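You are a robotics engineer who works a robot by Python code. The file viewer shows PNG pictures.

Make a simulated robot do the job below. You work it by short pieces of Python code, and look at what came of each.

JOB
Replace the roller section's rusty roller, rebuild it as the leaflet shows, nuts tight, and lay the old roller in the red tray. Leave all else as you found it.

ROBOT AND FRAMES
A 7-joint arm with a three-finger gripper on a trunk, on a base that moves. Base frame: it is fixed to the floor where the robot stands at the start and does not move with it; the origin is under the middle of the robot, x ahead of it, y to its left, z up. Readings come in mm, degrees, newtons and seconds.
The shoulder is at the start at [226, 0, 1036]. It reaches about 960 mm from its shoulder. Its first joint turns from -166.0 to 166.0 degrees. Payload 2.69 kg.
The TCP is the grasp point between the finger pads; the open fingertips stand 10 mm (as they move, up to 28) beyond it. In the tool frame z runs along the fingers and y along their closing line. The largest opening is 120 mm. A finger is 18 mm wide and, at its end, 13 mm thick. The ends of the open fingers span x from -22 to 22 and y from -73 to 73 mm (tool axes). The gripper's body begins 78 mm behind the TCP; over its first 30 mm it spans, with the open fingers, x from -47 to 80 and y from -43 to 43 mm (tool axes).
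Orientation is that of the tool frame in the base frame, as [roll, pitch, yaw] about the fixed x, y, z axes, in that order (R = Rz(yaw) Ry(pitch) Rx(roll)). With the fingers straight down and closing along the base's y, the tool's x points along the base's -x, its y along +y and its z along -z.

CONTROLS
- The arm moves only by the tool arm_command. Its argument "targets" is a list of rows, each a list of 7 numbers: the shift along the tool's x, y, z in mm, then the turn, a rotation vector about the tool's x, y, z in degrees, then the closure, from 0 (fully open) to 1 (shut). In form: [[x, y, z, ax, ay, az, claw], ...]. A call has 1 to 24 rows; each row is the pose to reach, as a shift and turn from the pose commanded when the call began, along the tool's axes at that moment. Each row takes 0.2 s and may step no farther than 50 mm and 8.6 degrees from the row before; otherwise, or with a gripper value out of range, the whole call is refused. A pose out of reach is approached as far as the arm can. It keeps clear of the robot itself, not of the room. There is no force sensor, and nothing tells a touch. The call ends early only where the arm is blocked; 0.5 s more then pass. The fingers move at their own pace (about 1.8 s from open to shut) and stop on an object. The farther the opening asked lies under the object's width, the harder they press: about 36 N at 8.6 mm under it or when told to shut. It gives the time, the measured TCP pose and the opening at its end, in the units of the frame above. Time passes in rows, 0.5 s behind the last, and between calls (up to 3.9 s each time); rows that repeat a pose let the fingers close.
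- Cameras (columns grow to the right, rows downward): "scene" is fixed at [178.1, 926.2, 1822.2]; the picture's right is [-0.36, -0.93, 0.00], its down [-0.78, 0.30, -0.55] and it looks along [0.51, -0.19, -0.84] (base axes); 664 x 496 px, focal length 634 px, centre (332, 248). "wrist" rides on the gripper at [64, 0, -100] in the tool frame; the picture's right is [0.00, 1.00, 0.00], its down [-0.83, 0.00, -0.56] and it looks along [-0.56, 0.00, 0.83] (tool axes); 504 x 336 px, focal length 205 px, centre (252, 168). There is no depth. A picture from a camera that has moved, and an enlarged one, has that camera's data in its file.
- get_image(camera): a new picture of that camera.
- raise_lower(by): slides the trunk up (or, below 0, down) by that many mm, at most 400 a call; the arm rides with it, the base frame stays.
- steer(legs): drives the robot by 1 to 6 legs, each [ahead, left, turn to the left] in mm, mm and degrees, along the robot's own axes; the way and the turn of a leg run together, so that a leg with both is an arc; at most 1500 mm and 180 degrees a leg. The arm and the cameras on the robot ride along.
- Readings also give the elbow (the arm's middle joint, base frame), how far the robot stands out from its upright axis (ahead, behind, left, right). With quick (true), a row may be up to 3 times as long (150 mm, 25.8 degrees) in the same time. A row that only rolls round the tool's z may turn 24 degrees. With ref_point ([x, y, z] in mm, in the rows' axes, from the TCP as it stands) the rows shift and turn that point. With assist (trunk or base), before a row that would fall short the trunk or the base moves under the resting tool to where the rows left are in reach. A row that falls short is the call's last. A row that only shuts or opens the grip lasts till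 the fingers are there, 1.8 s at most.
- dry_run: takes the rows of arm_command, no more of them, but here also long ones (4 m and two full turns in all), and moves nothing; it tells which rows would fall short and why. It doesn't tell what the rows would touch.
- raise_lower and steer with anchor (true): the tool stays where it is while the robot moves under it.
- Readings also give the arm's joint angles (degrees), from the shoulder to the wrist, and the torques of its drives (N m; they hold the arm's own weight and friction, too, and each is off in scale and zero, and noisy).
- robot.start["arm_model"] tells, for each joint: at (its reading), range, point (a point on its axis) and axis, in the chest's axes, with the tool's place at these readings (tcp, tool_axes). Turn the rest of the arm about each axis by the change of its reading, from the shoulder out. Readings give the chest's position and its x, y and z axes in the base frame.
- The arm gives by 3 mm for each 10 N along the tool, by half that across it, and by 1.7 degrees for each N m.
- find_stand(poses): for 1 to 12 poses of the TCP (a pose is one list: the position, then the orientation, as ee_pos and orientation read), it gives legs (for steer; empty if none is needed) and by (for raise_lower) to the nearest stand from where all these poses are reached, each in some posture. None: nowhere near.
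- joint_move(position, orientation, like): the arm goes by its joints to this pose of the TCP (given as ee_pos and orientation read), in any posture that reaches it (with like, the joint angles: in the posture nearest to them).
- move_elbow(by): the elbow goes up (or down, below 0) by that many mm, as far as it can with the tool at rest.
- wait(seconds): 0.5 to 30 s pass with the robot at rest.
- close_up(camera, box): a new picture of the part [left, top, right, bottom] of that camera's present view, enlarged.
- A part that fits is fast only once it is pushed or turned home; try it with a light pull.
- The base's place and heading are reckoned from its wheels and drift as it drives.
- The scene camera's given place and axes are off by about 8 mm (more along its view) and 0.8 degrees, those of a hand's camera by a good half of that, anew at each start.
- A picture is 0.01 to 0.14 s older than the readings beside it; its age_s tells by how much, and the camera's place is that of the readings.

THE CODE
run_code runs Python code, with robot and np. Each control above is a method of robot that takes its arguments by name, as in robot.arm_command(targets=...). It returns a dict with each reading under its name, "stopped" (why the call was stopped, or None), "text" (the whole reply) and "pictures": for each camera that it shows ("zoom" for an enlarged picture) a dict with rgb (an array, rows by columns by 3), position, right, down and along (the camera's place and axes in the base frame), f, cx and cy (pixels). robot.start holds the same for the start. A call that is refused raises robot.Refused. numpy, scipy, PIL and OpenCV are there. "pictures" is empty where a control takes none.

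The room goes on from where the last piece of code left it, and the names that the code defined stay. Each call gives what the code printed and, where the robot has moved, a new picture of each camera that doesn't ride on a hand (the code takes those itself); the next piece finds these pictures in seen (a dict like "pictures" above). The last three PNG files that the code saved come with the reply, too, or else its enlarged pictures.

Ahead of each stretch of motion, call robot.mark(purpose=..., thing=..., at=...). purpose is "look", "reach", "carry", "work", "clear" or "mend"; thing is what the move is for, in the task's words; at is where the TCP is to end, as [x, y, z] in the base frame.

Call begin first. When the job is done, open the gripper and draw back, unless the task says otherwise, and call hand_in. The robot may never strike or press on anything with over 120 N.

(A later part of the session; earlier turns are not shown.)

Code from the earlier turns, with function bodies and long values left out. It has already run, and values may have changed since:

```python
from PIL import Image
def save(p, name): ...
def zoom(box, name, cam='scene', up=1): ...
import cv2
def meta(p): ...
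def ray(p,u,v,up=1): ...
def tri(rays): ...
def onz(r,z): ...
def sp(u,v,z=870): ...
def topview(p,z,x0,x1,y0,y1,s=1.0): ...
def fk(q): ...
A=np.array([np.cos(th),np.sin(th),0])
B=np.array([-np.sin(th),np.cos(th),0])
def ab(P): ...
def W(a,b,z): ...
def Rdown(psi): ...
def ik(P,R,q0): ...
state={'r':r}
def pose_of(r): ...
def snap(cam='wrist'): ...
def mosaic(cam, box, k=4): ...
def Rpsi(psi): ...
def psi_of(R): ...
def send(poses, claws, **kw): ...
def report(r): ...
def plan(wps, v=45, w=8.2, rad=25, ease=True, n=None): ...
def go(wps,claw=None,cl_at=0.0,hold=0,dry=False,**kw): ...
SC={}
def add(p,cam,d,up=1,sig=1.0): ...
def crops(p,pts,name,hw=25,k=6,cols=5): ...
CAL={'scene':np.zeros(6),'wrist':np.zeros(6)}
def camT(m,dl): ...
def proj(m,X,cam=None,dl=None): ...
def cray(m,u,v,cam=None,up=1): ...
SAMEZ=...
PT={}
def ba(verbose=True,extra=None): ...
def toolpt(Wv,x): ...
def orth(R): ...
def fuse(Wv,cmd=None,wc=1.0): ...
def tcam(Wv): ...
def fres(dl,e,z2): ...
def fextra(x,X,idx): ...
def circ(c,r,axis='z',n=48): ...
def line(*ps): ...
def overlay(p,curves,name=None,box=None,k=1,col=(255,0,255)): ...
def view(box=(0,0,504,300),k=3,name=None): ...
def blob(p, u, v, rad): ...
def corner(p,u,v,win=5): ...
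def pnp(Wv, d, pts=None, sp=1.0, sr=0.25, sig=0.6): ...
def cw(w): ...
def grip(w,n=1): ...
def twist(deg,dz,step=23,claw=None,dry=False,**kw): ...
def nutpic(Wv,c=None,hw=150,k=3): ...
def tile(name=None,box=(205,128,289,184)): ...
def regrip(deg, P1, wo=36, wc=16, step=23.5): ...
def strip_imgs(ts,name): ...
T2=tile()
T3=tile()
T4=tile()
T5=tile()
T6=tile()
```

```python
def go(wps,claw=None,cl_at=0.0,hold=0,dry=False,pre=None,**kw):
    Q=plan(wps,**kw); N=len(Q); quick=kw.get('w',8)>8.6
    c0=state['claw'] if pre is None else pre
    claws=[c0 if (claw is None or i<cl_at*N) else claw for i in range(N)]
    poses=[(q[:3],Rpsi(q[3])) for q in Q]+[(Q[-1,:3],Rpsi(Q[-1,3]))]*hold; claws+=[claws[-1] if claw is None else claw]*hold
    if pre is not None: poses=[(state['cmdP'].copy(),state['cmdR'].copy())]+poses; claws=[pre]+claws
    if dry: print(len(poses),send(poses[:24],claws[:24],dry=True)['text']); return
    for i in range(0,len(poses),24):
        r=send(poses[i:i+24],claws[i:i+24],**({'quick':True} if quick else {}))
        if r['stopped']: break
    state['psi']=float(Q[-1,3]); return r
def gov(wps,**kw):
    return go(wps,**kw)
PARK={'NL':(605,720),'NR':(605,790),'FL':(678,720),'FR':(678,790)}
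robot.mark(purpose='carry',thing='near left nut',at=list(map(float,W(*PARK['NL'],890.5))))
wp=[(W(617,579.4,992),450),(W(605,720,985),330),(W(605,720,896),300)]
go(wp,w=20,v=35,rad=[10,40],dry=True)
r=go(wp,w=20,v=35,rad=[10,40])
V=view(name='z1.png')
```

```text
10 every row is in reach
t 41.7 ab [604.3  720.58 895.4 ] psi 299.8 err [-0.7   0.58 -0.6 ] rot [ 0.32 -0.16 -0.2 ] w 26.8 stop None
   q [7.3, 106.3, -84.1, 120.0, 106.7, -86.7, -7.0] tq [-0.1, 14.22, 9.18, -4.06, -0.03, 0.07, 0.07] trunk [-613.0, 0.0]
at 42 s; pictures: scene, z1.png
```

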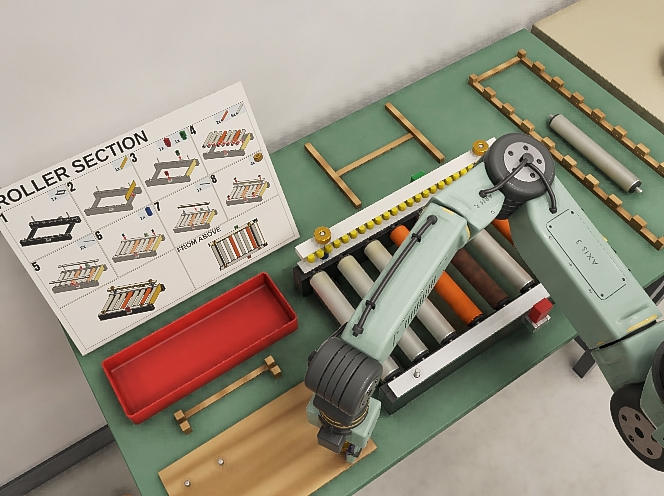

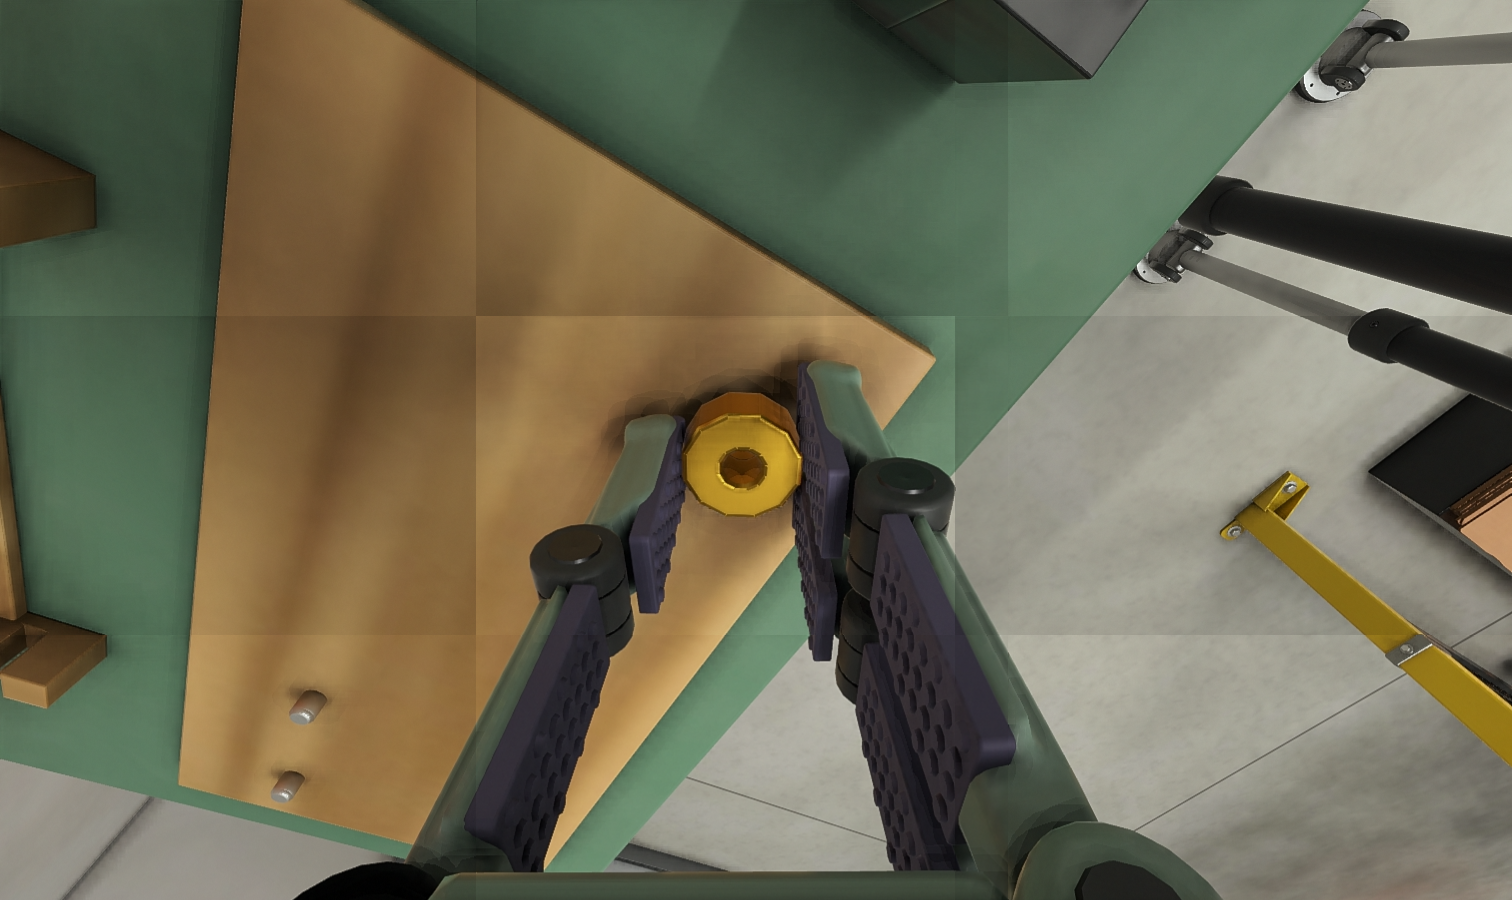

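```python
d={n:corner(V,*proj(V,PT[n]),win=4) for n in ['bNR','bFL']}
d['pin1']=tuple(proj(V,PT['pin1'])); d['pin2']=tuple(proj(V,PT['pin2']))
for n in d: print(n,np.array(d[n]),np.array(d[n])-proj(V,PT[n]))
crops(V,d,'z1.png',hw=20,cols=4)
Sx=mosaic('scene',[395,350,445,392],k=6); overlay(Sx,[circ((616.88,579.89,931.25),3),circ((616.88,579.89,915.9),4),circ((616.88,579.89,915.9),5.5)],'z2.png',k=3.5)
```

```text
bNR [935.53 352.53] [-0. -0.]
bFL [178.73 784.86] [2.91 1.7 ]
pin1 [298.76 718.07] [0. 0.]
pin2 [277.85 797.18] [0. 0.]
at 42 s; pictures: z1.png, z2.png
```

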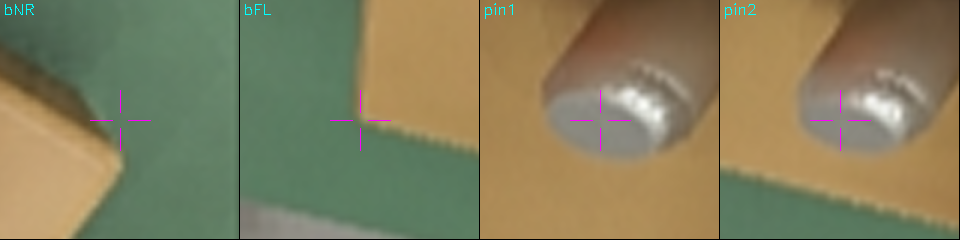

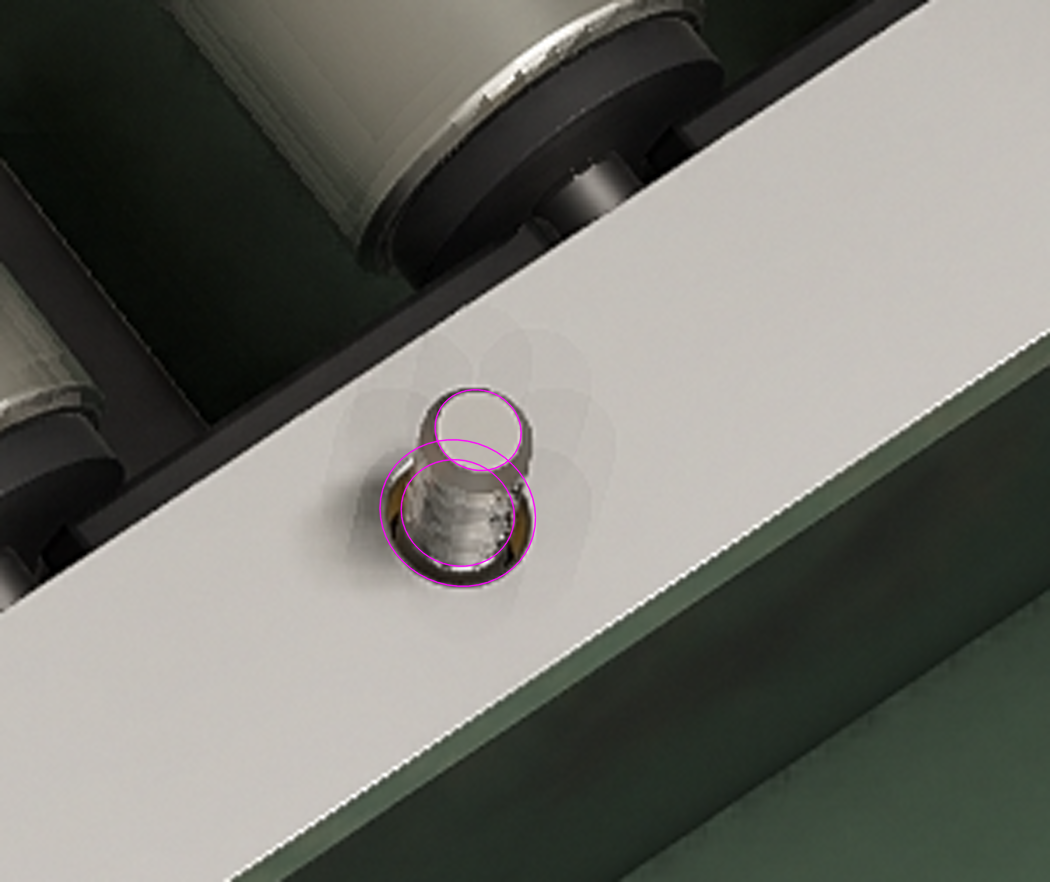

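```python
d.update(bNR=(935.9,359.6),pin1=(299.4,719.1),pin2=(279.3,798.8))
add(V,'wrist',d,1,0.8)
ba(extra=fextra)
P,R=pnp(V,d)
```

```text
scene [-4.12  4.93  6.7  -0.17 -0.98  0.5 ] [4.03 3.36 2.22 0.21 0.23 0.14]
wrist [ 3.22 -5.16 -5.54  0.06  0.15  0.14] [0.37 0.46 0.67 0.11 0.09 0.12]
views [[-0.03 -0.02  0.03  0.   -0.01  0.06]
 [ 0.1   0.03 -0.11 -0.01  0.03 -0.01]
 [-0.02 -0.09  0.01  0.03  0.01 -0.01]
 [ 0.04 -0.09 -0.04  0.01 -0.   -0.03]]
rms 0.35865784917865423 []
bFL [722.48 970.02 856.27] [0.85 0.71 0.9 ]
bFR [722.95 680.98 856.3 ] [0.5  0.43 0.9 ]
bNL [573.63 969.79 856.29] [0.72 0.75 0.9 ]
bNR [574.13 680.77 856.33] [0.32 0.3  0.89]
fsLi [858.27 625.95 916.56] [0.94 0.68 0.98]
fsLo [882.5  625.93 916.65] [1.02 0.73 0.98]
fsRi [858.61 207.7  916.61] [1.79 1.95 0.99]
gLb [882.67 625.63 964.49] [0.95 0.71 0.99]
gLf [858.34 625.54 964.49] [0.88 0.74 1.01]
gRb [883.02 207.51 964.49] [1.85 1.93 1.01]
gRf [858.51 207.58 964.49] [1.77 1.9  1.01]
nrLi [632.26 635.86 910.26] [0.7  0.35 2.14]
nrLo [603.41 635.75 910.26] [0.73 0.53 2.15]
nrRo [604.2  168.46 910.26] [1.55 2.52 2.15]
nsLi [628.48 625.56 916.63] [0.35 0.3  0.98]
nsLo [603.86 625.61 916.61] [0.32 0.28 0.98]
nsRi [628.64 207.36 916.61] [1.26 1.8  0.99]
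nsRo [604.39 207.3  916.61] [1.24 1.8  0.99]
pin1 [683.22 885.64 865.4 ] [0.67 0.63 0.9 ]
pin2 [683.21 940.34 865.46] [0.77 0.71 0.91]
sFL [871.15 580.79 980.1 ] [1.16 0.73 1.16]
sFR [871.47 251.4  980.1 ] [1.7  1.81 1.17]
sNL [616.4  580.53 932.13] [0.5  0.42 1.33]
sNR [616.73 251.16 932.11] [1.25 1.86 1.34]
seen tool at [604.85 720.05 895.25] minus cmd [-0.15  0.05 -0.75] rot [ 0.24 -0.22 -0.01] res {'bNR': 0.1, 'bFL': 0.4, 'pin1': 0.5, 'pin2': 0.5}
at 42 s; pictures: none, as the robot has not moved
```

```python
r=go([(W(605,720,890.5),300)],v=6)
robot.mark(purpose='reach',thing='far left nut',at=list(map(float,W(871.4,580.3,1022))))
wp=[(W(605,720,960),290),(W(720,660,1050),190),(W(871.4,580.3,1050),100),(W(871.4,580.3,1022),90)]
r=go(wp,w=20,v=42,rad=[30,60,20],pre=cw(38))
V=view(name='z1.png')
overlay(V,[circ(ab(PT['sFL'])+[0,0,.7],13.6)]+[PT[n] for n in PT],'z1.png')
```

```text
t 42.1 ab [605.9  720.83 891.2 ] psi 300.0 err [0.9  0.83 0.7 ] rot [ 0.37 -0.25 -0.  ] w 26.8 stop None
   q [7.2, 105.9, -84.5, 120.2, 106.1, -86.4, -7.0] tq [0.18, 13.43, 7.16, -3.9, -0.03, 0.14, 0.02] trunk [-613.0, 0.0]
t 45.8 ab [ 871.33  580.44 1021.6 ] psi 89.8 err [-0.07  0.14 -0.4 ] rot [ 0.2 -0.1 -0.2] w 37.6 stop None
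   q [24.2, 114.7, -84.1, 83.4, 114.2, -98.0, 152.2] tq [-0.03, 17.78, 8.45, -5.26, 0.03, 0.01, 0.08] trunk [-613.0, 0.0]
at 46 s; pictures: scene, z1.png
```

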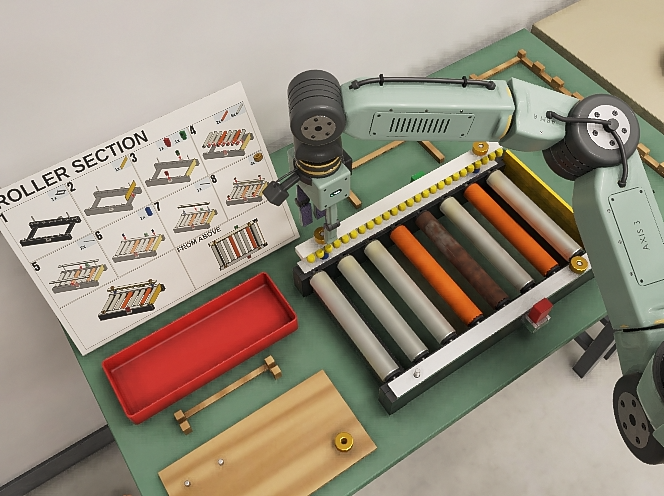

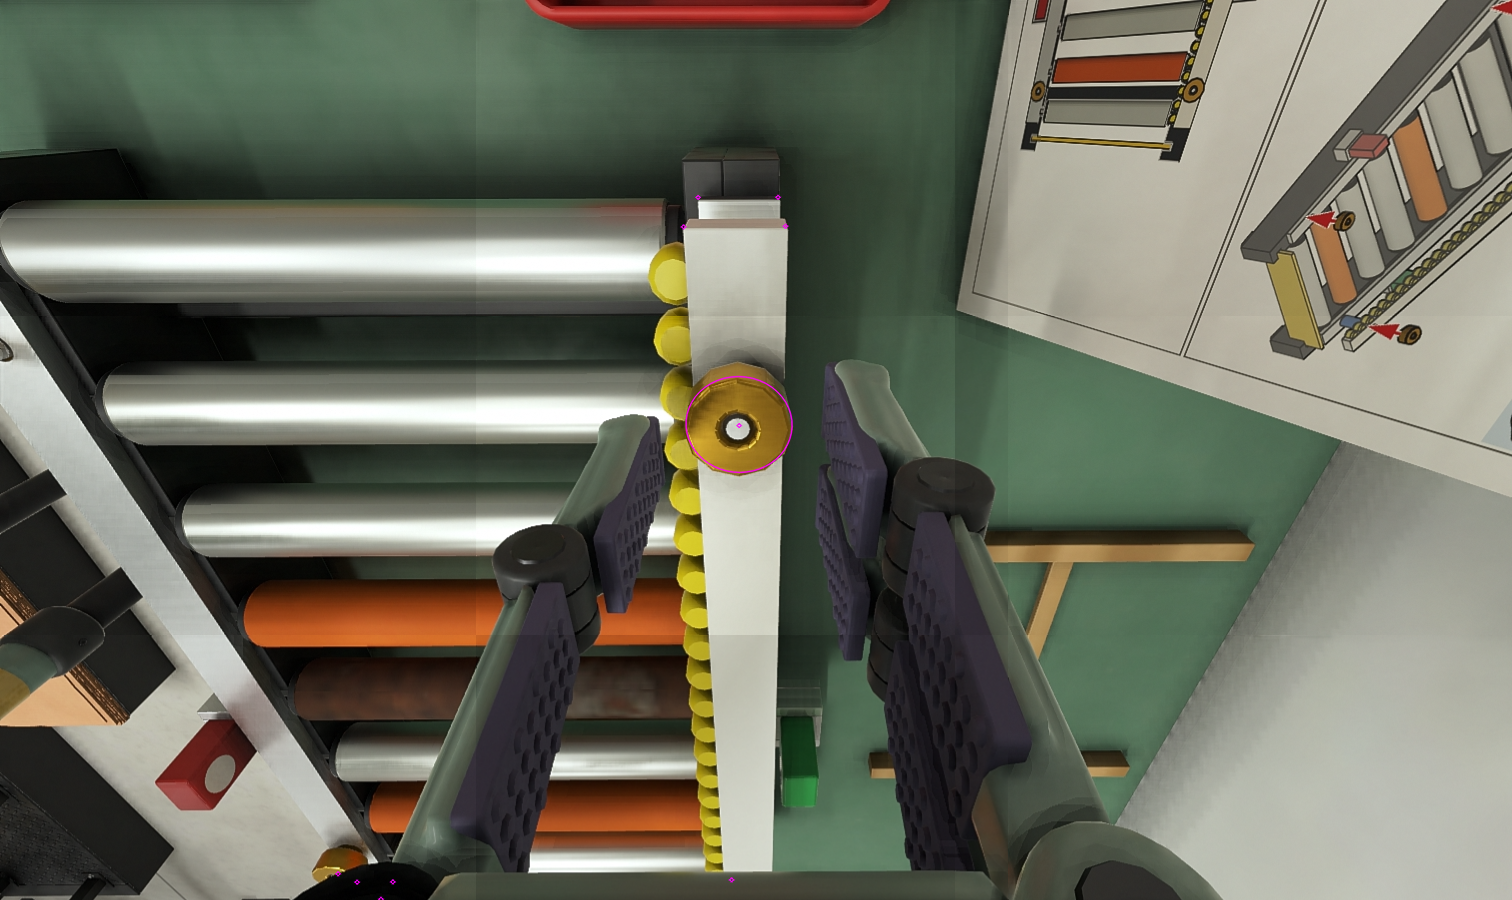

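```python
d={'sFL':blob(V,738,428,20),'gLb':(788,228.3),'gLf':(684.2,228.3),'fsLi':(699,200.7),'fsLo':(779.5,200.7)}
crops(V,d,'z1.png',hw=20)
add(V,'wrist',d,1,0.8); ba(extra=fextra,verbose=False)
P,R=pnp(V,d); print(ab(PT['sFL']),'stud in tool',R.T@(PT['sFL']-P), CAL)
def flats(Wv,c,r0=13.4):
    # angle of the nut's flats against the tool's y axis, from its outline
    t=np.radians(np.arange(0,360,1.0)); rr=np.arange(11.5,15.5,0.1)
    X=c+np.stack([np.outer(np.cos(t),rr)[...,None]*A+np.outer(np.sin(t),rr)[...,None]*B],0)[0]
    uv=proj(Wv,X.reshape(-1,3)).reshape(len(t),len(rr),2).astype(np.float32)-0.5
    return cv2.remap(Wv['rgb'],uv[...,0],uv[...,1],cv2.INTER_LINEAR)
def topnut(Wv,c,hw=20,s=12):
    g=(np.arange(2*hw*s)+.5)/s-hw; bb,a_=np.meshgrid(-g,-g)
    X=c+a_[...,None]*A+bb[...,None]*B
    uv=proj(Wv,X.reshape(-1,3)).reshape(len(g),len(g),2).astype(np.float32)-0.5
    return cv2.remap(Wv['rgb'],uv[...,0],uv[...,1],cv2.INTER_CUBIC)
Image.fromarray(np.hstack([topnut(V,PT['sFL']),topnut(SC['far'],PT['sFR']),topnut(SC['right'],PT['sNR'])])).save('z2.png')
```

```text
seen tool at [ 871.76  580.35 1020.73] minus cmd [ 0.36  0.05 -1.27] rot [ 0.36 -0.03 -0.03] res {'sFL': 0.3, 'gLb': 0.6, 'gLf': 0.2, 'fsLi': 0.4, 'fsLo': 0.3}
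[870.75 580.53 980.78] stud in tool [-0.07 -1.03 39.96] {'scene': array([-3.65,  5.66,  6.11, -0.11, -0.99,  0.57]), 'wrist': array([ 3.16, -5.19, -5.7 ,  0.06,  0.14,  0.19])}
at 46 s; pictures: z1.png, z2.png
```

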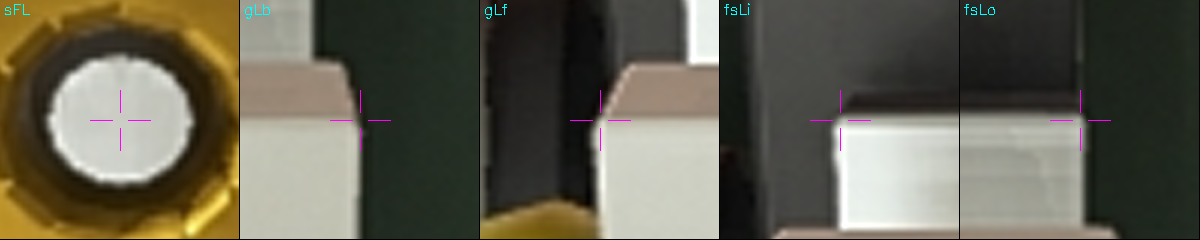

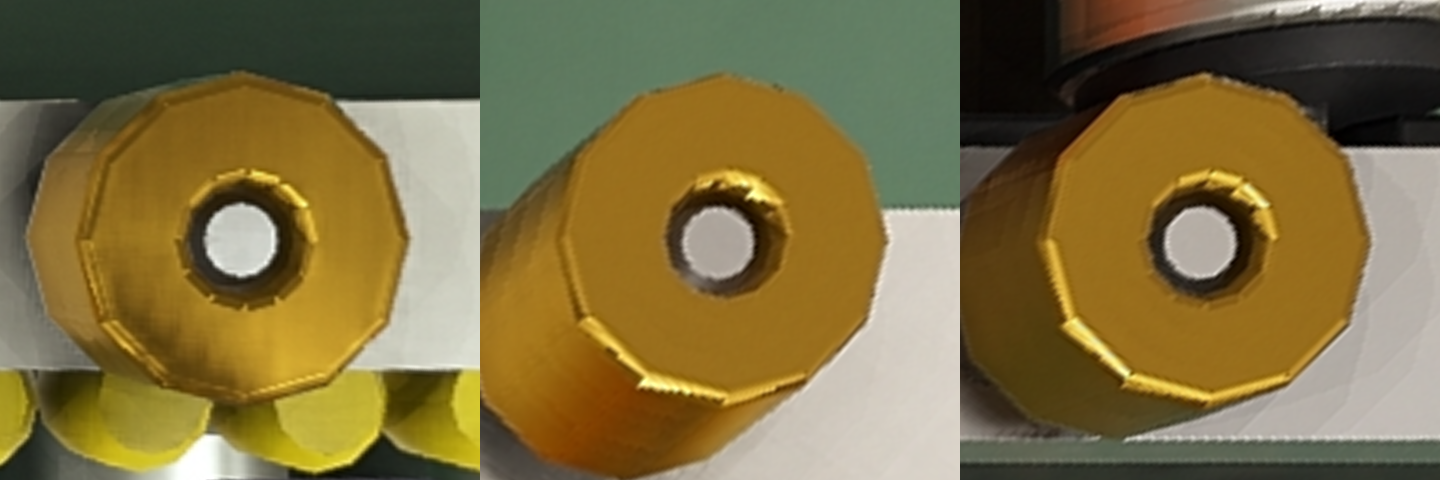

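```python
def unscrew(a,b,z,psi0,strokes,first_w=16):
    ts=[]; rise=0
    for i,deg in enumerate(strokes):
        if i==0: grip(first_w)
        else: regrip(psi0-state['psi'],W(a,b,z+rise))
        if i in (0,len(strokes)-1): ts.append(tile())
        dz=1.5*deg/360; rise+=dz
        r=twist(deg,dz+(2.5 if i==len(strokes)-1 else 0.3))
        if r['stopped']: break
    ts.append(tile()); return ts
r=go([(W(870.4,580.5,1000),75)],v=12)
robot.mark(purpose='work',thing='far left nut',at=list(map(float,W(870.4,580.5,1006))))
ts=unscrew(870.4,580.5,1000,75,[330,330,330,135])
strip_imgs(ts,'z1.png')
```

```text
t 46.9 ab [870.19 580.39 999.5 ] psi 75.1 err [-0.21 -0.11 -0.5 ] rot [0.03 0.1  0.1 ] w 37.6 stop None
   q [24.8, 114.3, -86.1, 85.7, 114.1, -95.3, 167.7] tq [0.54, 17.62, 8.45, -4.38, -0.12, 0.14, 0.12] trunk [-613.0, 0.0]
t 47.8 ab [870.26 581.61 999.6 ] psi 75.1 err [-0.14  1.11 -0.4 ] rot [0.03 0.1  0.1 ] w 26.8 stop None
   q [24.8, 114.3, -86.1, 85.6, 114.2, -95.3, 167.6] tq [-0.11, 18.24, 8.87, -4.88, 0.23, 0.05, 0.09] trunk [-613.0, 0.0]
t 51.4 ab [ 870.37  582.09 1000.2 ] psi 45.1 err [-0.03  1.59 -1.47] rot [-0.    0.14  0.1 ] w 26.8 stop None
   q [22.6, 102.8, -74.0, 85.6, 102.1, -106.5, -158.7] tq [-1.13, 19.15, 10.11, -1.44, 0.66, 0.08, 0.13] trunk [-613.0, 0.0]
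t 56.2 ab [ 870.33  582.41 1000.6 ] psi 74.9 err [-0.07  1.91 -0.77] rot [ 0.07 -0.12 -0.1 ] w 26.8 stop None
   q [24.7, 114.2, -85.5, 85.6, 113.7, -95.8, 168.0] tq [-0.35, 17.64, 8.73, -3.55, 0.55, -0.14, 0.1] trunk [-613.0, 0.0]
t 59.8 ab [ 870.2  580.9 1002.4] psi 45.1 err [-0.2   0.4  -0.65] rot [ 0.   -0.28  0.1 ] w 26.8 stop None
   q [22.9, 104.4, -75.2, 85.5, 103.5, -105.3, -159.1] tq [-0.85, 18.41, 9.79, -2.28, 0.68, 0.12, 0.07] trunk [-613.0, 0.0]
t 64.3 ab [ 869.98  580.85 1001.9 ] psi 75.2 err [-0.42  0.35 -0.85] rot [-0.12 -0.07  0.2 ] w 26.8 stop None
   q [24.6, 114.4, -85.7, 85.3, 114.0, -95.9, 167.4] tq [0.28, 18.04, 9.23, -5.24, 0.2, -0.04, 0.09] trunk [-613.0, 0.0]
t 67.9 ab [ 871.58  581.1  1002.8 ] psi 45.1 err [ 1.18  0.6  -1.62] rot [ 0.14 -0.28  0.1 ] w 26.8 stop None
   q [23.0, 104.5, -75.4, 85.5, 103.6, -105.1, -159.1] tq [-0.75, 19.18, 10.72, -2.55, 0.48, 0.06, 0.02] trunk [-613.0, 0.0]
t 72.6 ab [ 871.37  580.64 1004.3 ] psi 75.2 err [0.97 0.14 0.17] rot [-0.17 -0.26  0.2 ] w 26.8 stop None
   q [24.6, 116.4, -87.6, 85.3, 115.9, -94.2, 166.7] tq [0.27, 17.52, 8.78, -3.48, 0.64, -0.18, 0.1] trunk [-613.0, 0.0]
t 74.4 ab [ 871.43  580.01 1004.5 ] psi 210.2 err [ 1.03 -0.49 -2.69] rot [0.12 0.19 0.2 ] w 26.8 stop None
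   q [23.1, 104.8, -75.5, 85.3, 104.3, -105.1, 35.6] tq [-0.79, 20.31, 11.45, -3.21, 0.0, 0.97, -0.02] trunk [-613.0, 0.0]
at 74 s; pictures: scene, z1.png
```

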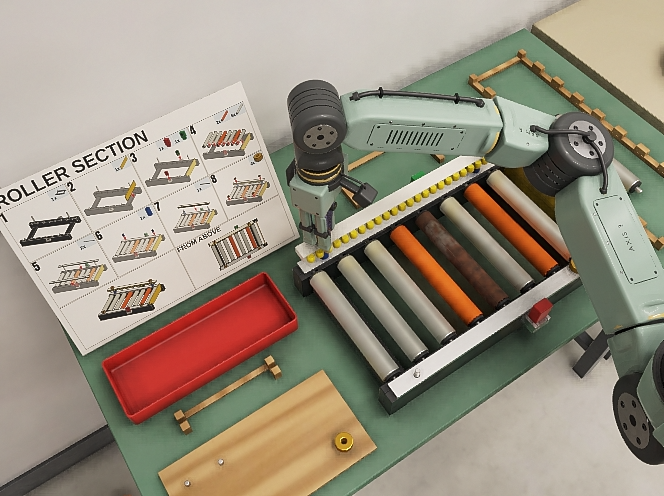

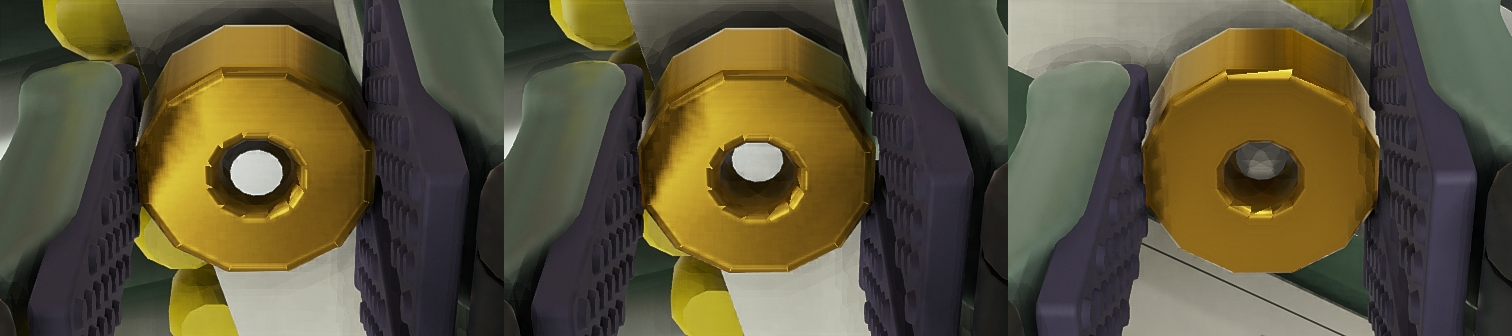

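```python
r=twist(195,0.8)
t=tile(); strip_imgs([ts[-1],t],'z1.png')
```

```text
t 76.8 ab [ 871.5   581.22 1006.7 ] psi 45.2 err [ 1.1   0.72 -1.29] rot [ 0.07 -0.21  0.2 ] w 26.8 stop None
   q [22.5, 103.6, -73.8, 85.1, 102.5, -106.8, -159.1] tq [-1.48, 18.87, 9.4, -2.18, 0.71, -0.1, 0.19] trunk [-613.0, 0.0]
at 77 s; pictures: scene, z1.png
```

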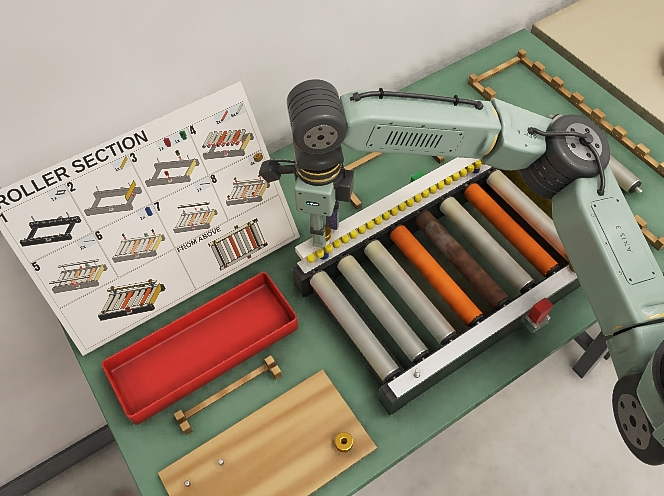

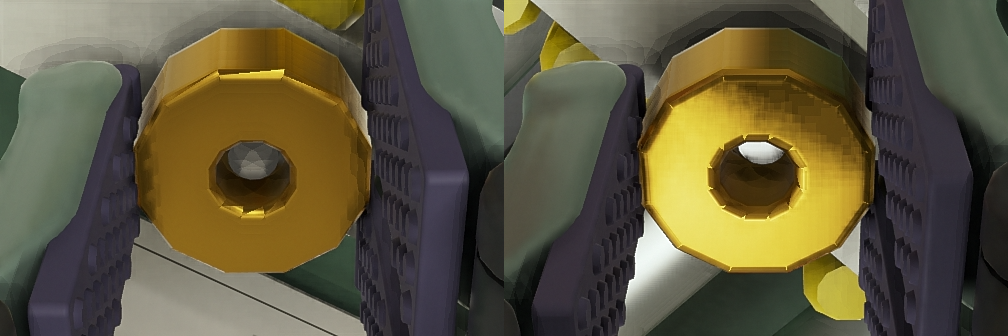

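```python
robot.mark(purpose='carry',thing='far left nut',at=list(map(float,W(*PARK['FL'],891.8))))
r=go([(W(870.6,580.5,1045),405),(W(678,720,1000),285),(W(678,720,900),255)],w=20,v=38,rad=[12,45])
r=go([(W(678,720,891.8),255)],v=9)
robot.mark(purpose='reach',thing='far right nut',at=list(map(float,W(871,251,1022))))
wp=[(W(678,720,980),245),(W(740,560,1050),170),(W(871,251,1050),55),(W(871,251,1022),45)]
r=go(wp,w=20,v=45,rad=[30,80,20],pre=cw(38))
V=view()
overlay(V,[circ(ab(PT['sFR'])+[0,0,.7],13.6)]+[PT[n] for n in PT],'z1.png')
```

```text
t 79.4 ab [677.95 720.79 899.6 ] psi 254.8 err [-0.05  0.79 -0.4 ] rot [ 0.19 -0.05 -0.2 ] w 26.8 stop None
   q [9.5, 106.1, -86.2, 110.5, 106.3, -87.8, 26.1] tq [0.49, 15.23, 8.84, -3.71, -0.04, 0.16, 0.04] trunk [-613.0, 0.0]
t 79.9 ab [678.25 721.23 892.9 ] psi 254.9 err [0.25 1.23 1.1 ] rot [ 0.19 -0.05 -0.1 ] w 26.8 stop None
   q [9.5, 105.5, -86.7, 110.7, 105.6, -87.4, 26.1] tq [0.31, 14.2, 7.72, -3.19, -0.11, 0.19, 0.08] trunk [-613.0, 0.0]
t 84.0 ab [ 871.3   250.99 1019.9 ] psi 44.8 err [ 0.3  -0.01 -2.1 ] rot [ 0.42  0.14 -0.2 ] w 37.2 stop None
   q [62.9, 114.8, -82.1, 87.9, 115.1, -97.9, 163.6] tq [0.86, 16.59, 8.67, -4.4, -0.03, 0.18, 0.12] trunk [-613.0, 0.0]
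at 84 s; pictures: scene, z1.png
```

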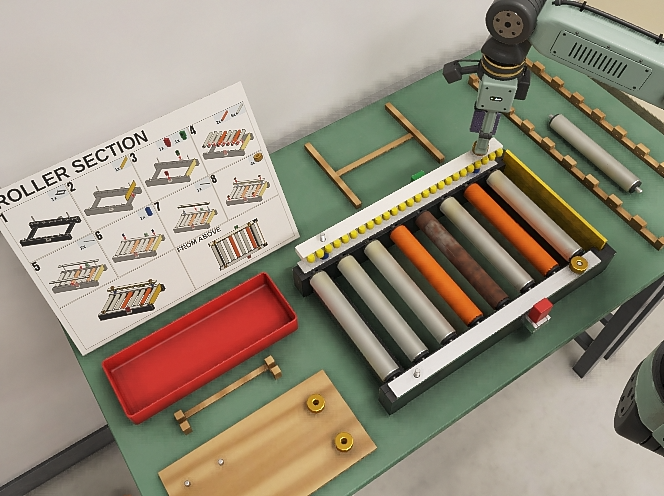

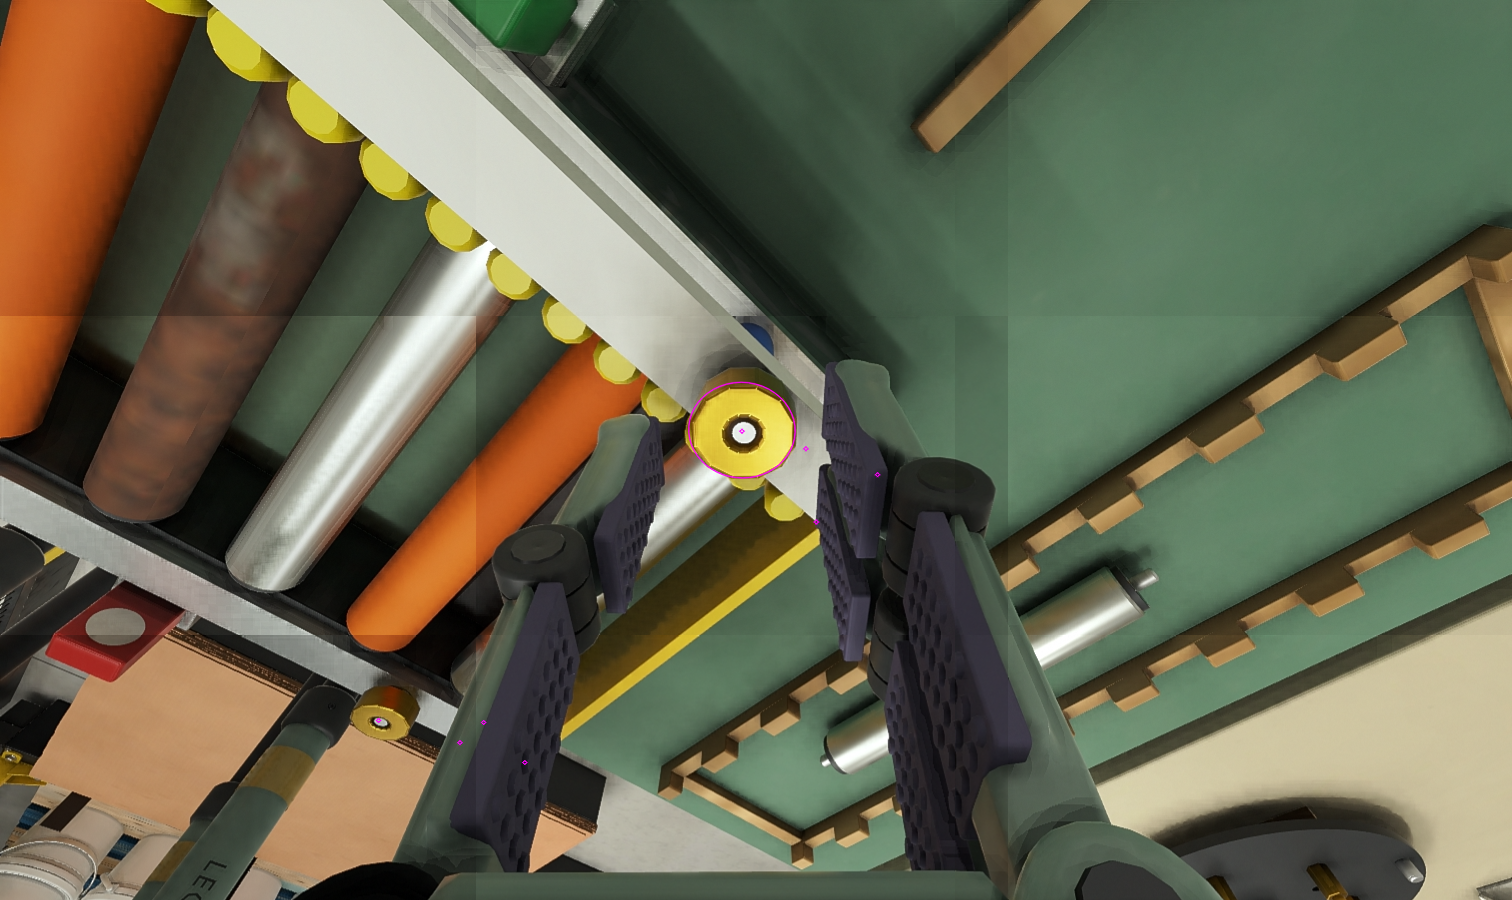

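```python
VFR=V
SALL=mosaic('scene',[90,40,664,496],k=5)
d={'sFR':blob(V,744,432,20),'sNR':(380.5,722.5)}
crops(V,{**d,'H':(935,152),'H2':(918,128),'ax1':(1153,577),'ax2':(825,762)},'z1.png',hw=20,cols=3)
def sm(u,v): return ((u-90)*5,(v-40)*5)
crops(SALL,{'H1a':sm(307,146),'H1b':sm(358,202),'H2a':sm(389,105),'H2b':sm(441,158),'ax1':sm(551,117),'ax2':sm(641,191)},'z2.png',hw=35,k=5,cols=3)
```

```text
at 84 s; pictures: z1.png, z2.png
```

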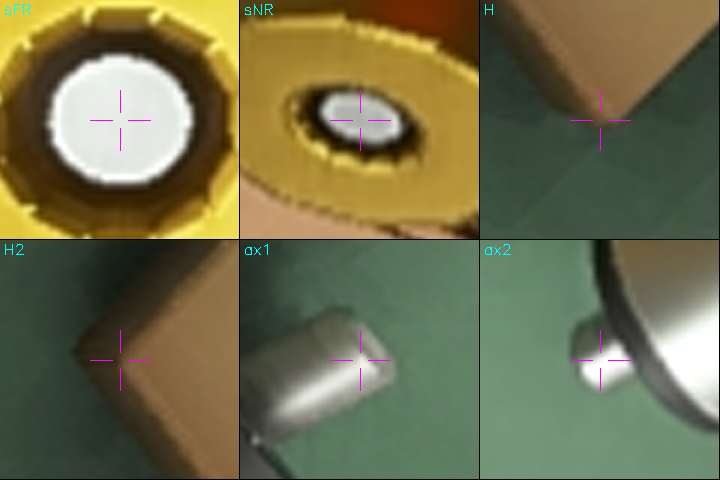

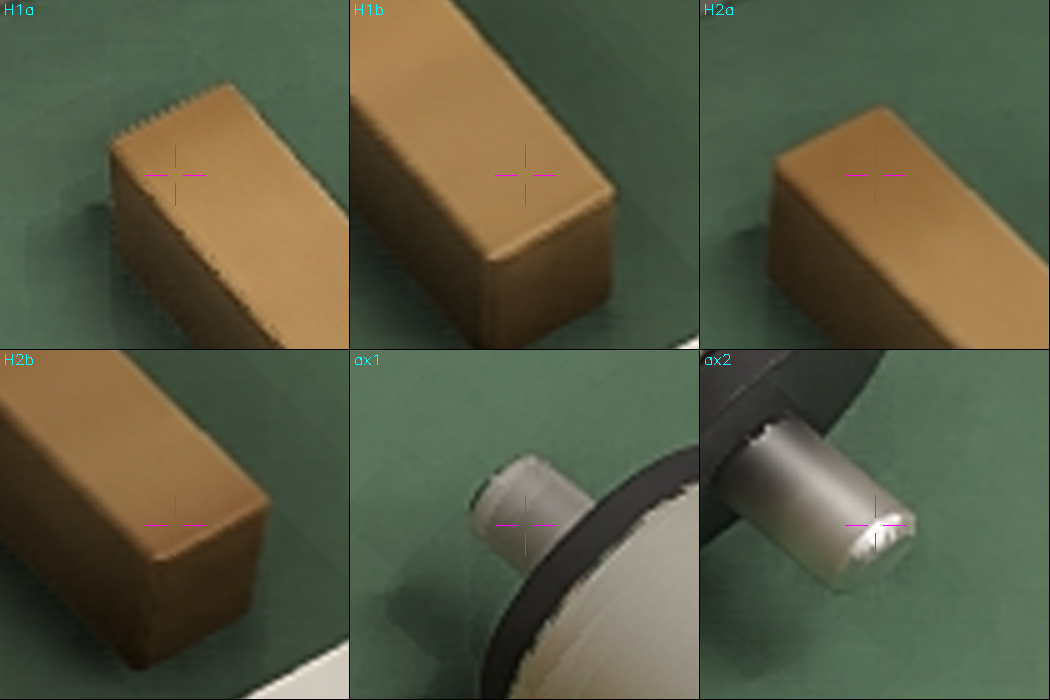

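```python
d.update(sNR=(380.8,722.2),H2nl=(918,127.7),H2nr=(935.5,153))
add(V,'wrist',d,1,0.7)
o=lambda p,du,dv:(p[0]+du,p[1]+dv)
add(SALL,'scene',{'H2nl':o(sm(441,158),-3.8,7),'H2nr':o(sm(441,158),18.8,-5),'H1nl':o(sm(358,202),-7.6,17.2),'H1nr':o(sm(358,202),18,3),'H1fl':o(sm(307,146),-13,-6),'H2fl':o(sm(389,105),-20.2,-2.4)},1,1.0)
SAMEZ.append(['H2nl','H2nr','H1nl','H1nr','H1fl','H2fl'])
ba(extra=fextra)
P,R=pnp(V,d); print('stud in tool',R.T@(PT['sFR']-P), ab(PT['sFR']-P))
```

```text
scene [-5.65  5.13  5.87 -0.14 -0.87  0.55] [2.37 2.62 1.12 0.15 0.13 0.08]
wrist [ 3.24 -5.12 -5.7   0.09  0.11  0.21] [0.33 0.42 0.63 0.09 0.08 0.07]
views [[ 0.03  0.02  0.05 -0.02  0.02  0.05]
 [ 0.05  0.07 -0.21 -0.05  0.02 -0.02]
 [-0.09 -0.04  0.03  0.01 -0.02 -0.01]
 [ 0.06 -0.11 -0.03  0.01  0.01 -0.04]
 [ 0.01 -0.05  0.07  0.03  0.   -0.01]
 [-0.03 -0.05 -0.03  0.04 -0.02  0.04]]
rms 0.37741818226868434 []
H1fl [1142.72  451.19  861.65] [1.23 0.76 1.75]
H1nl [958.97 451.35 861.65] [0.91 0.66 1.75]
H1nr [959.02 439.61 861.65] [0.91 0.67 1.75]
H2fl [1142.46  251.46  861.65] [1.2  0.92 1.75]
H2nl [959.03 251.01 861.64] [0.65 0.67 1.74]
H2nr [958.75 239.93 861.65] [0.66 0.71 1.74]
bFL [722.95 969.99 856.14] [0.56 0.58 0.84]
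bFR [723.06 680.73 856.17] [0.39 0.32 0.84]
bNL [573.97 969.95 856.16] [0.54 0.62 0.85]
bNR [574.09 680.72 856.2 ] [0.3  0.29 0.83]
fsLi [858.48 625.36 916.43] [0.41 0.34 0.86]
fsLo [882.88 625.29 916.49] [0.44 0.36 0.86]
fsRi [858.37 206.39 916.47] [0.85 0.76 0.87]
gLb [883.21 625.19 964.27] [0.4  0.35 0.84]
gLf [858.46 625.33 964.3 ] [0.37 0.35 0.86]
gRb [882.9  206.12 964.28] [0.86 0.75 0.87]
gRf [858.36 206.22 964.28] [0.83 0.74 0.87]
nrLi [632.28 635.7  910.05] [0.67 0.31 2.08]
nrLo [603.39 635.64 910.05] [0.71 0.52 2.09]
nrRo [603.53 167.38 910.05] [1.06 1.63 2.09]
nsLi [628.46 625.39 916.48] [0.29 0.25 0.86]
nsLo [603.81 625.48 916.47] [0.28 0.25 0.86]
nsRi [628.05 206.4  916.47] [0.68 0.79 0.87]
nsRo [603.76 206.38 916.47] [0.67 0.81 0.87]
pin1 [683.57 885.61 865.29] [0.47 0.54 0.86]
pin2 [683.62 940.34 865.34] [0.53 0.6  0.86]
sFL [870.81 580.39 980.61] [0.35 0.39 0.84]
sFR [870.87 250.63 980.59] [0.44 0.47 0.86]
sNL [616.21 580.37 932.27] [0.29 0.26 0.92]
sNR [616.25 250.56 932.26] [0.55 0.44 0.91]
seen tool at [ 871.32  251.6  1020.47] minus cmd [ 0.32  0.6  -1.53] rot [ 0.32 -0.03 -0.16] res {'sFR': 0.1, 'sNR': 0.1, 'H2nl': 0.1, 'H2nr': 0.1}
stud in tool [-1.17  0.51 39.88] [ -0.45  -0.97 -39.89]
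at 84 s; pictures: none, as the robot has not moved
```

```python
def unscrew(a,b,z,psi0,strokes,first_w=16):
    ts=[]; rise=0
    for i,deg in enumerate(strokes):
        if i==0: grip(first_w)
        else: regrip(psi0-state['psi'],W(a,b,z+rise))
        if i in (0,len(strokes)-1): ts.append(tile())
        dz=1.25*deg/360; rise+=dz
        r=twist(deg,dz+(2.7 if i==len(strokes)-1 else 0.2))
        if r['stopped']: break
    ts.append(tile()); return ts
r=go([(W(870.6,250.0,1000.1),45)],v=12)
robot.mark(purpose='work',thing='far right nut',at=list(map(float,W(870.6,250,1007))))
ts=unscrew(870.6,250.0,1000.1,45,[330,330,330,300])
strip_imgs(ts,'z1.png')
```

```text
t 85.0 ab [870.07 250.55 999.3 ] psi 44.9 err [-0.53  0.55 -0.8 ] rot [ 0.21 -0.07 -0.1 ] w 37.2 stop None
   q [63.6, 113.6, -83.7, 90.4, 114.0, -95.4, 164.0] tq [0.79, 16.55, 8.67, -4.91, -0.09, 0.18, -0.05] trunk [-613.0, 0.0]
t 86.0 ab [870.07 250.55 999.  ] psi 44.9 err [-0.53  0.55 -1.1 ] rot [ 0.28 -0.   -0.1 ] w 27.0 stop None
   q [63.6, 113.6, -83.7, 90.4, 114.0, -95.4, 164.0] tq [0.68, 17.24, 8.64, -5.31, -0.14, 0.07, 0.21] trunk [-613.0, 0.0]
t 89.6 ab [ 871.03  251.15 1001.1 ] psi 15.0 err [ 0.43  1.15 -0.35] rot [ 0.05 -0.19 -0.  ] w 27.0 stop None
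   q [61.8, 104.9, -75.1, 90.2, 105.4, -104.2, -162.9] tq [0.77, 17.48, 8.88, -2.67, -0.22, -0.25, 0.04] trunk [-613.0, 0.0]
t 94.6 ab [ 870.59  251.05 1000.7 ] psi 45.2 err [-0.01  1.05 -0.55] rot [ 0.   -0.14  0.2 ] w 27.0 stop None
   q [63.6, 113.4, -83.4, 90.4, 113.7, -95.8, 163.9] tq [1.05, 17.5, 8.98, -5.37, -0.3, 0.21, 0.06] trunk [-613.0, 0.0]
t 98.8 ab [ 871.13  251.64 1001.2 ] psi 15.2 err [ 0.53  1.64 -1.39] rot [0.  0.  0.2] w 27.0 stop None
   q [61.5, 104.4, -74.4, 90.0, 105.0, -105.1, -162.9] tq [0.75, 18.68, 9.57, -3.68, -0.24, 0.24, 0.12] trunk [-613.0, 0.0]
t 103.6 ab [ 871.03  251.15 1001.5 ] psi 45.2 err [ 0.43  1.15 -0.89] rot [0.07 0.07 0.2 ] w 27.0 stop None
   q [63.6, 116.0, -85.5, 89.8, 116.2, -94.2, 162.9] tq [1.18, 17.09, 8.74, -6.12, -0.65, 0.3, 0.11] trunk [-613.0, 0.0]
t 107.3 ab [ 871.19  251.42 1003.1 ] psi 15.0 err [ 0.59  1.42 -0.64] rot [ 0.05 -0.19 -0.  ] w 27.0 stop None
   q [61.0, 103.1, -73.0, 89.8, 103.7, -106.6, -162.4] tq [0.35, 18.3, 9.32, -3.13, -0.05, 0.05, 0.19] trunk [-613.0, 0.0]
t 112.8 ab [ 870.93  251.18 1003.  ] psi 45.0 err [ 0.33  1.18 -0.54] rot [-0.07  0.07  0.  ] w 27.0 stop None
   q [63.4, 114.6, -84.1, 89.7, 114.8, -95.6, 163.6] tq [0.34, 16.12, 7.4, -4.24, -0.07, 0.1, 0.16] trunk [-613.0, 0.0]
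t 116.1 ab [ 872.33  250.14 1006.8 ] psi 344.9 err [ 1.73  0.14 -0.48] rot [ 0.26 -0.17 -0.1 ] w 27.0 stop None
   q [61.3, 104.5, -73.8, 89.4, 105.0, -105.6, -132.9] tq [-0.15, 17.61, 8.99, -3.28, 0.07, -0.11, 0.08] trunk [-613.0, 0.0]
at 116 s; pictures: scene, z1.png
```

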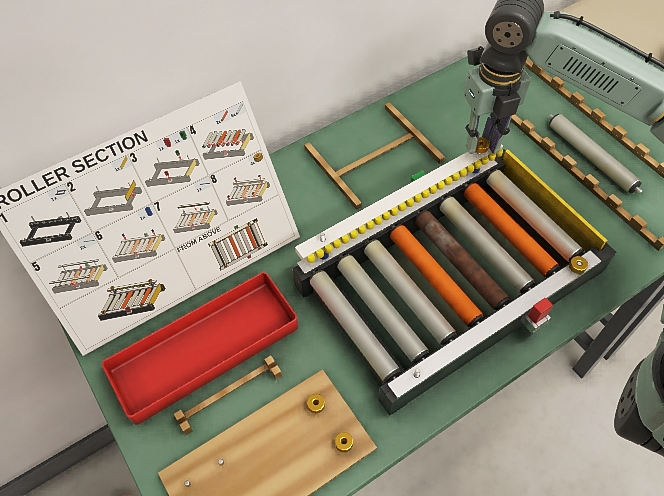

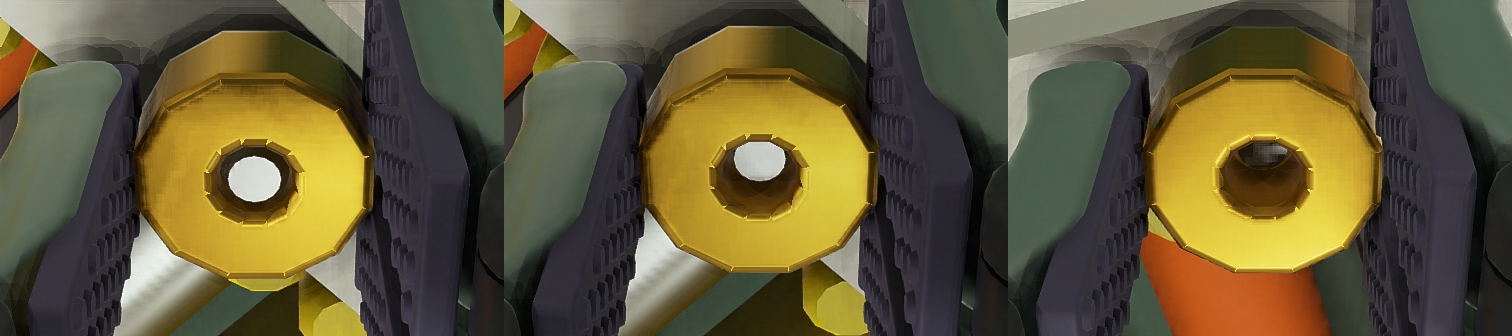

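```python
robot.mark(purpose='carry',thing='far right nut',at=list(map(float,W(*PARK['FR'],891.8))))
r=go([(W(871.0,250.0,1050),345),(W(720,640,1040),255),(W(678,790,980),210),(W(678,790,900),195)],w=20,v=45,rad=[14,80,45])
r=go([(W(678,790,891.8),195)],v=9)
robot.mark(purpose='reach',thing='near right nut',at=list(map(float,W(616.3,250,974))))
wp=[(W(678,790,975),190),(W(650,600,1020),140),(W(616.3,250,1020),55),(W(616.3,250,974),45)]
r=go(wp,w=20,v=45,rad=[30,80,30],pre=cw(38))
V=view()
overlay(V,[circ(ab(PT['sNR'])+[0,0,.7],13.6)]+[PT[n] for n in PT],'z1.png')
```

```text
t 119.9 ab [677.83 790.32 900.3 ] psi 195.0 err [-0.17  0.32  0.3 ] rot [0.19 0.05 0.  ] w 27.0 stop None
   q [-1.8, 106.0, -88.9, 99.1, 106.0, -88.4, 85.7] tq [0.84, 17.75, 10.22, -3.4, -0.03, 0.24, 0.04] trunk [-613.0, 0.0]
t 120.5 ab [677.21 789.84 891.5 ] psi 195.1 err [-0.79 -0.16 -0.3 ] rot [0.17 0.15 0.1 ] w 27.0 stop None
   q [-1.8, 105.3, -89.4, 99.5, 105.3, -87.8, 85.8] tq [0.45, 16.75, 9.28, -3.04, 0.01, 0.1, 0.15] trunk [-613.0, 0.0]
t 124.5 ab [616.71 249.83 973.7 ] psi 44.9 err [ 0.41 -0.17 -0.3 ] rot [ 0.42 -0.   -0.1 ] w 37.9 stop None
   q [104.6, 110.1, -63.3, 136.5, 123.2, -92.1, 172.4] tq [0.47, 11.26, 6.98, -5.78, -0.15, 0.09, 0.13] trunk [-613.0, 0.0]
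at 125 s; pictures: scene, z1.png
```

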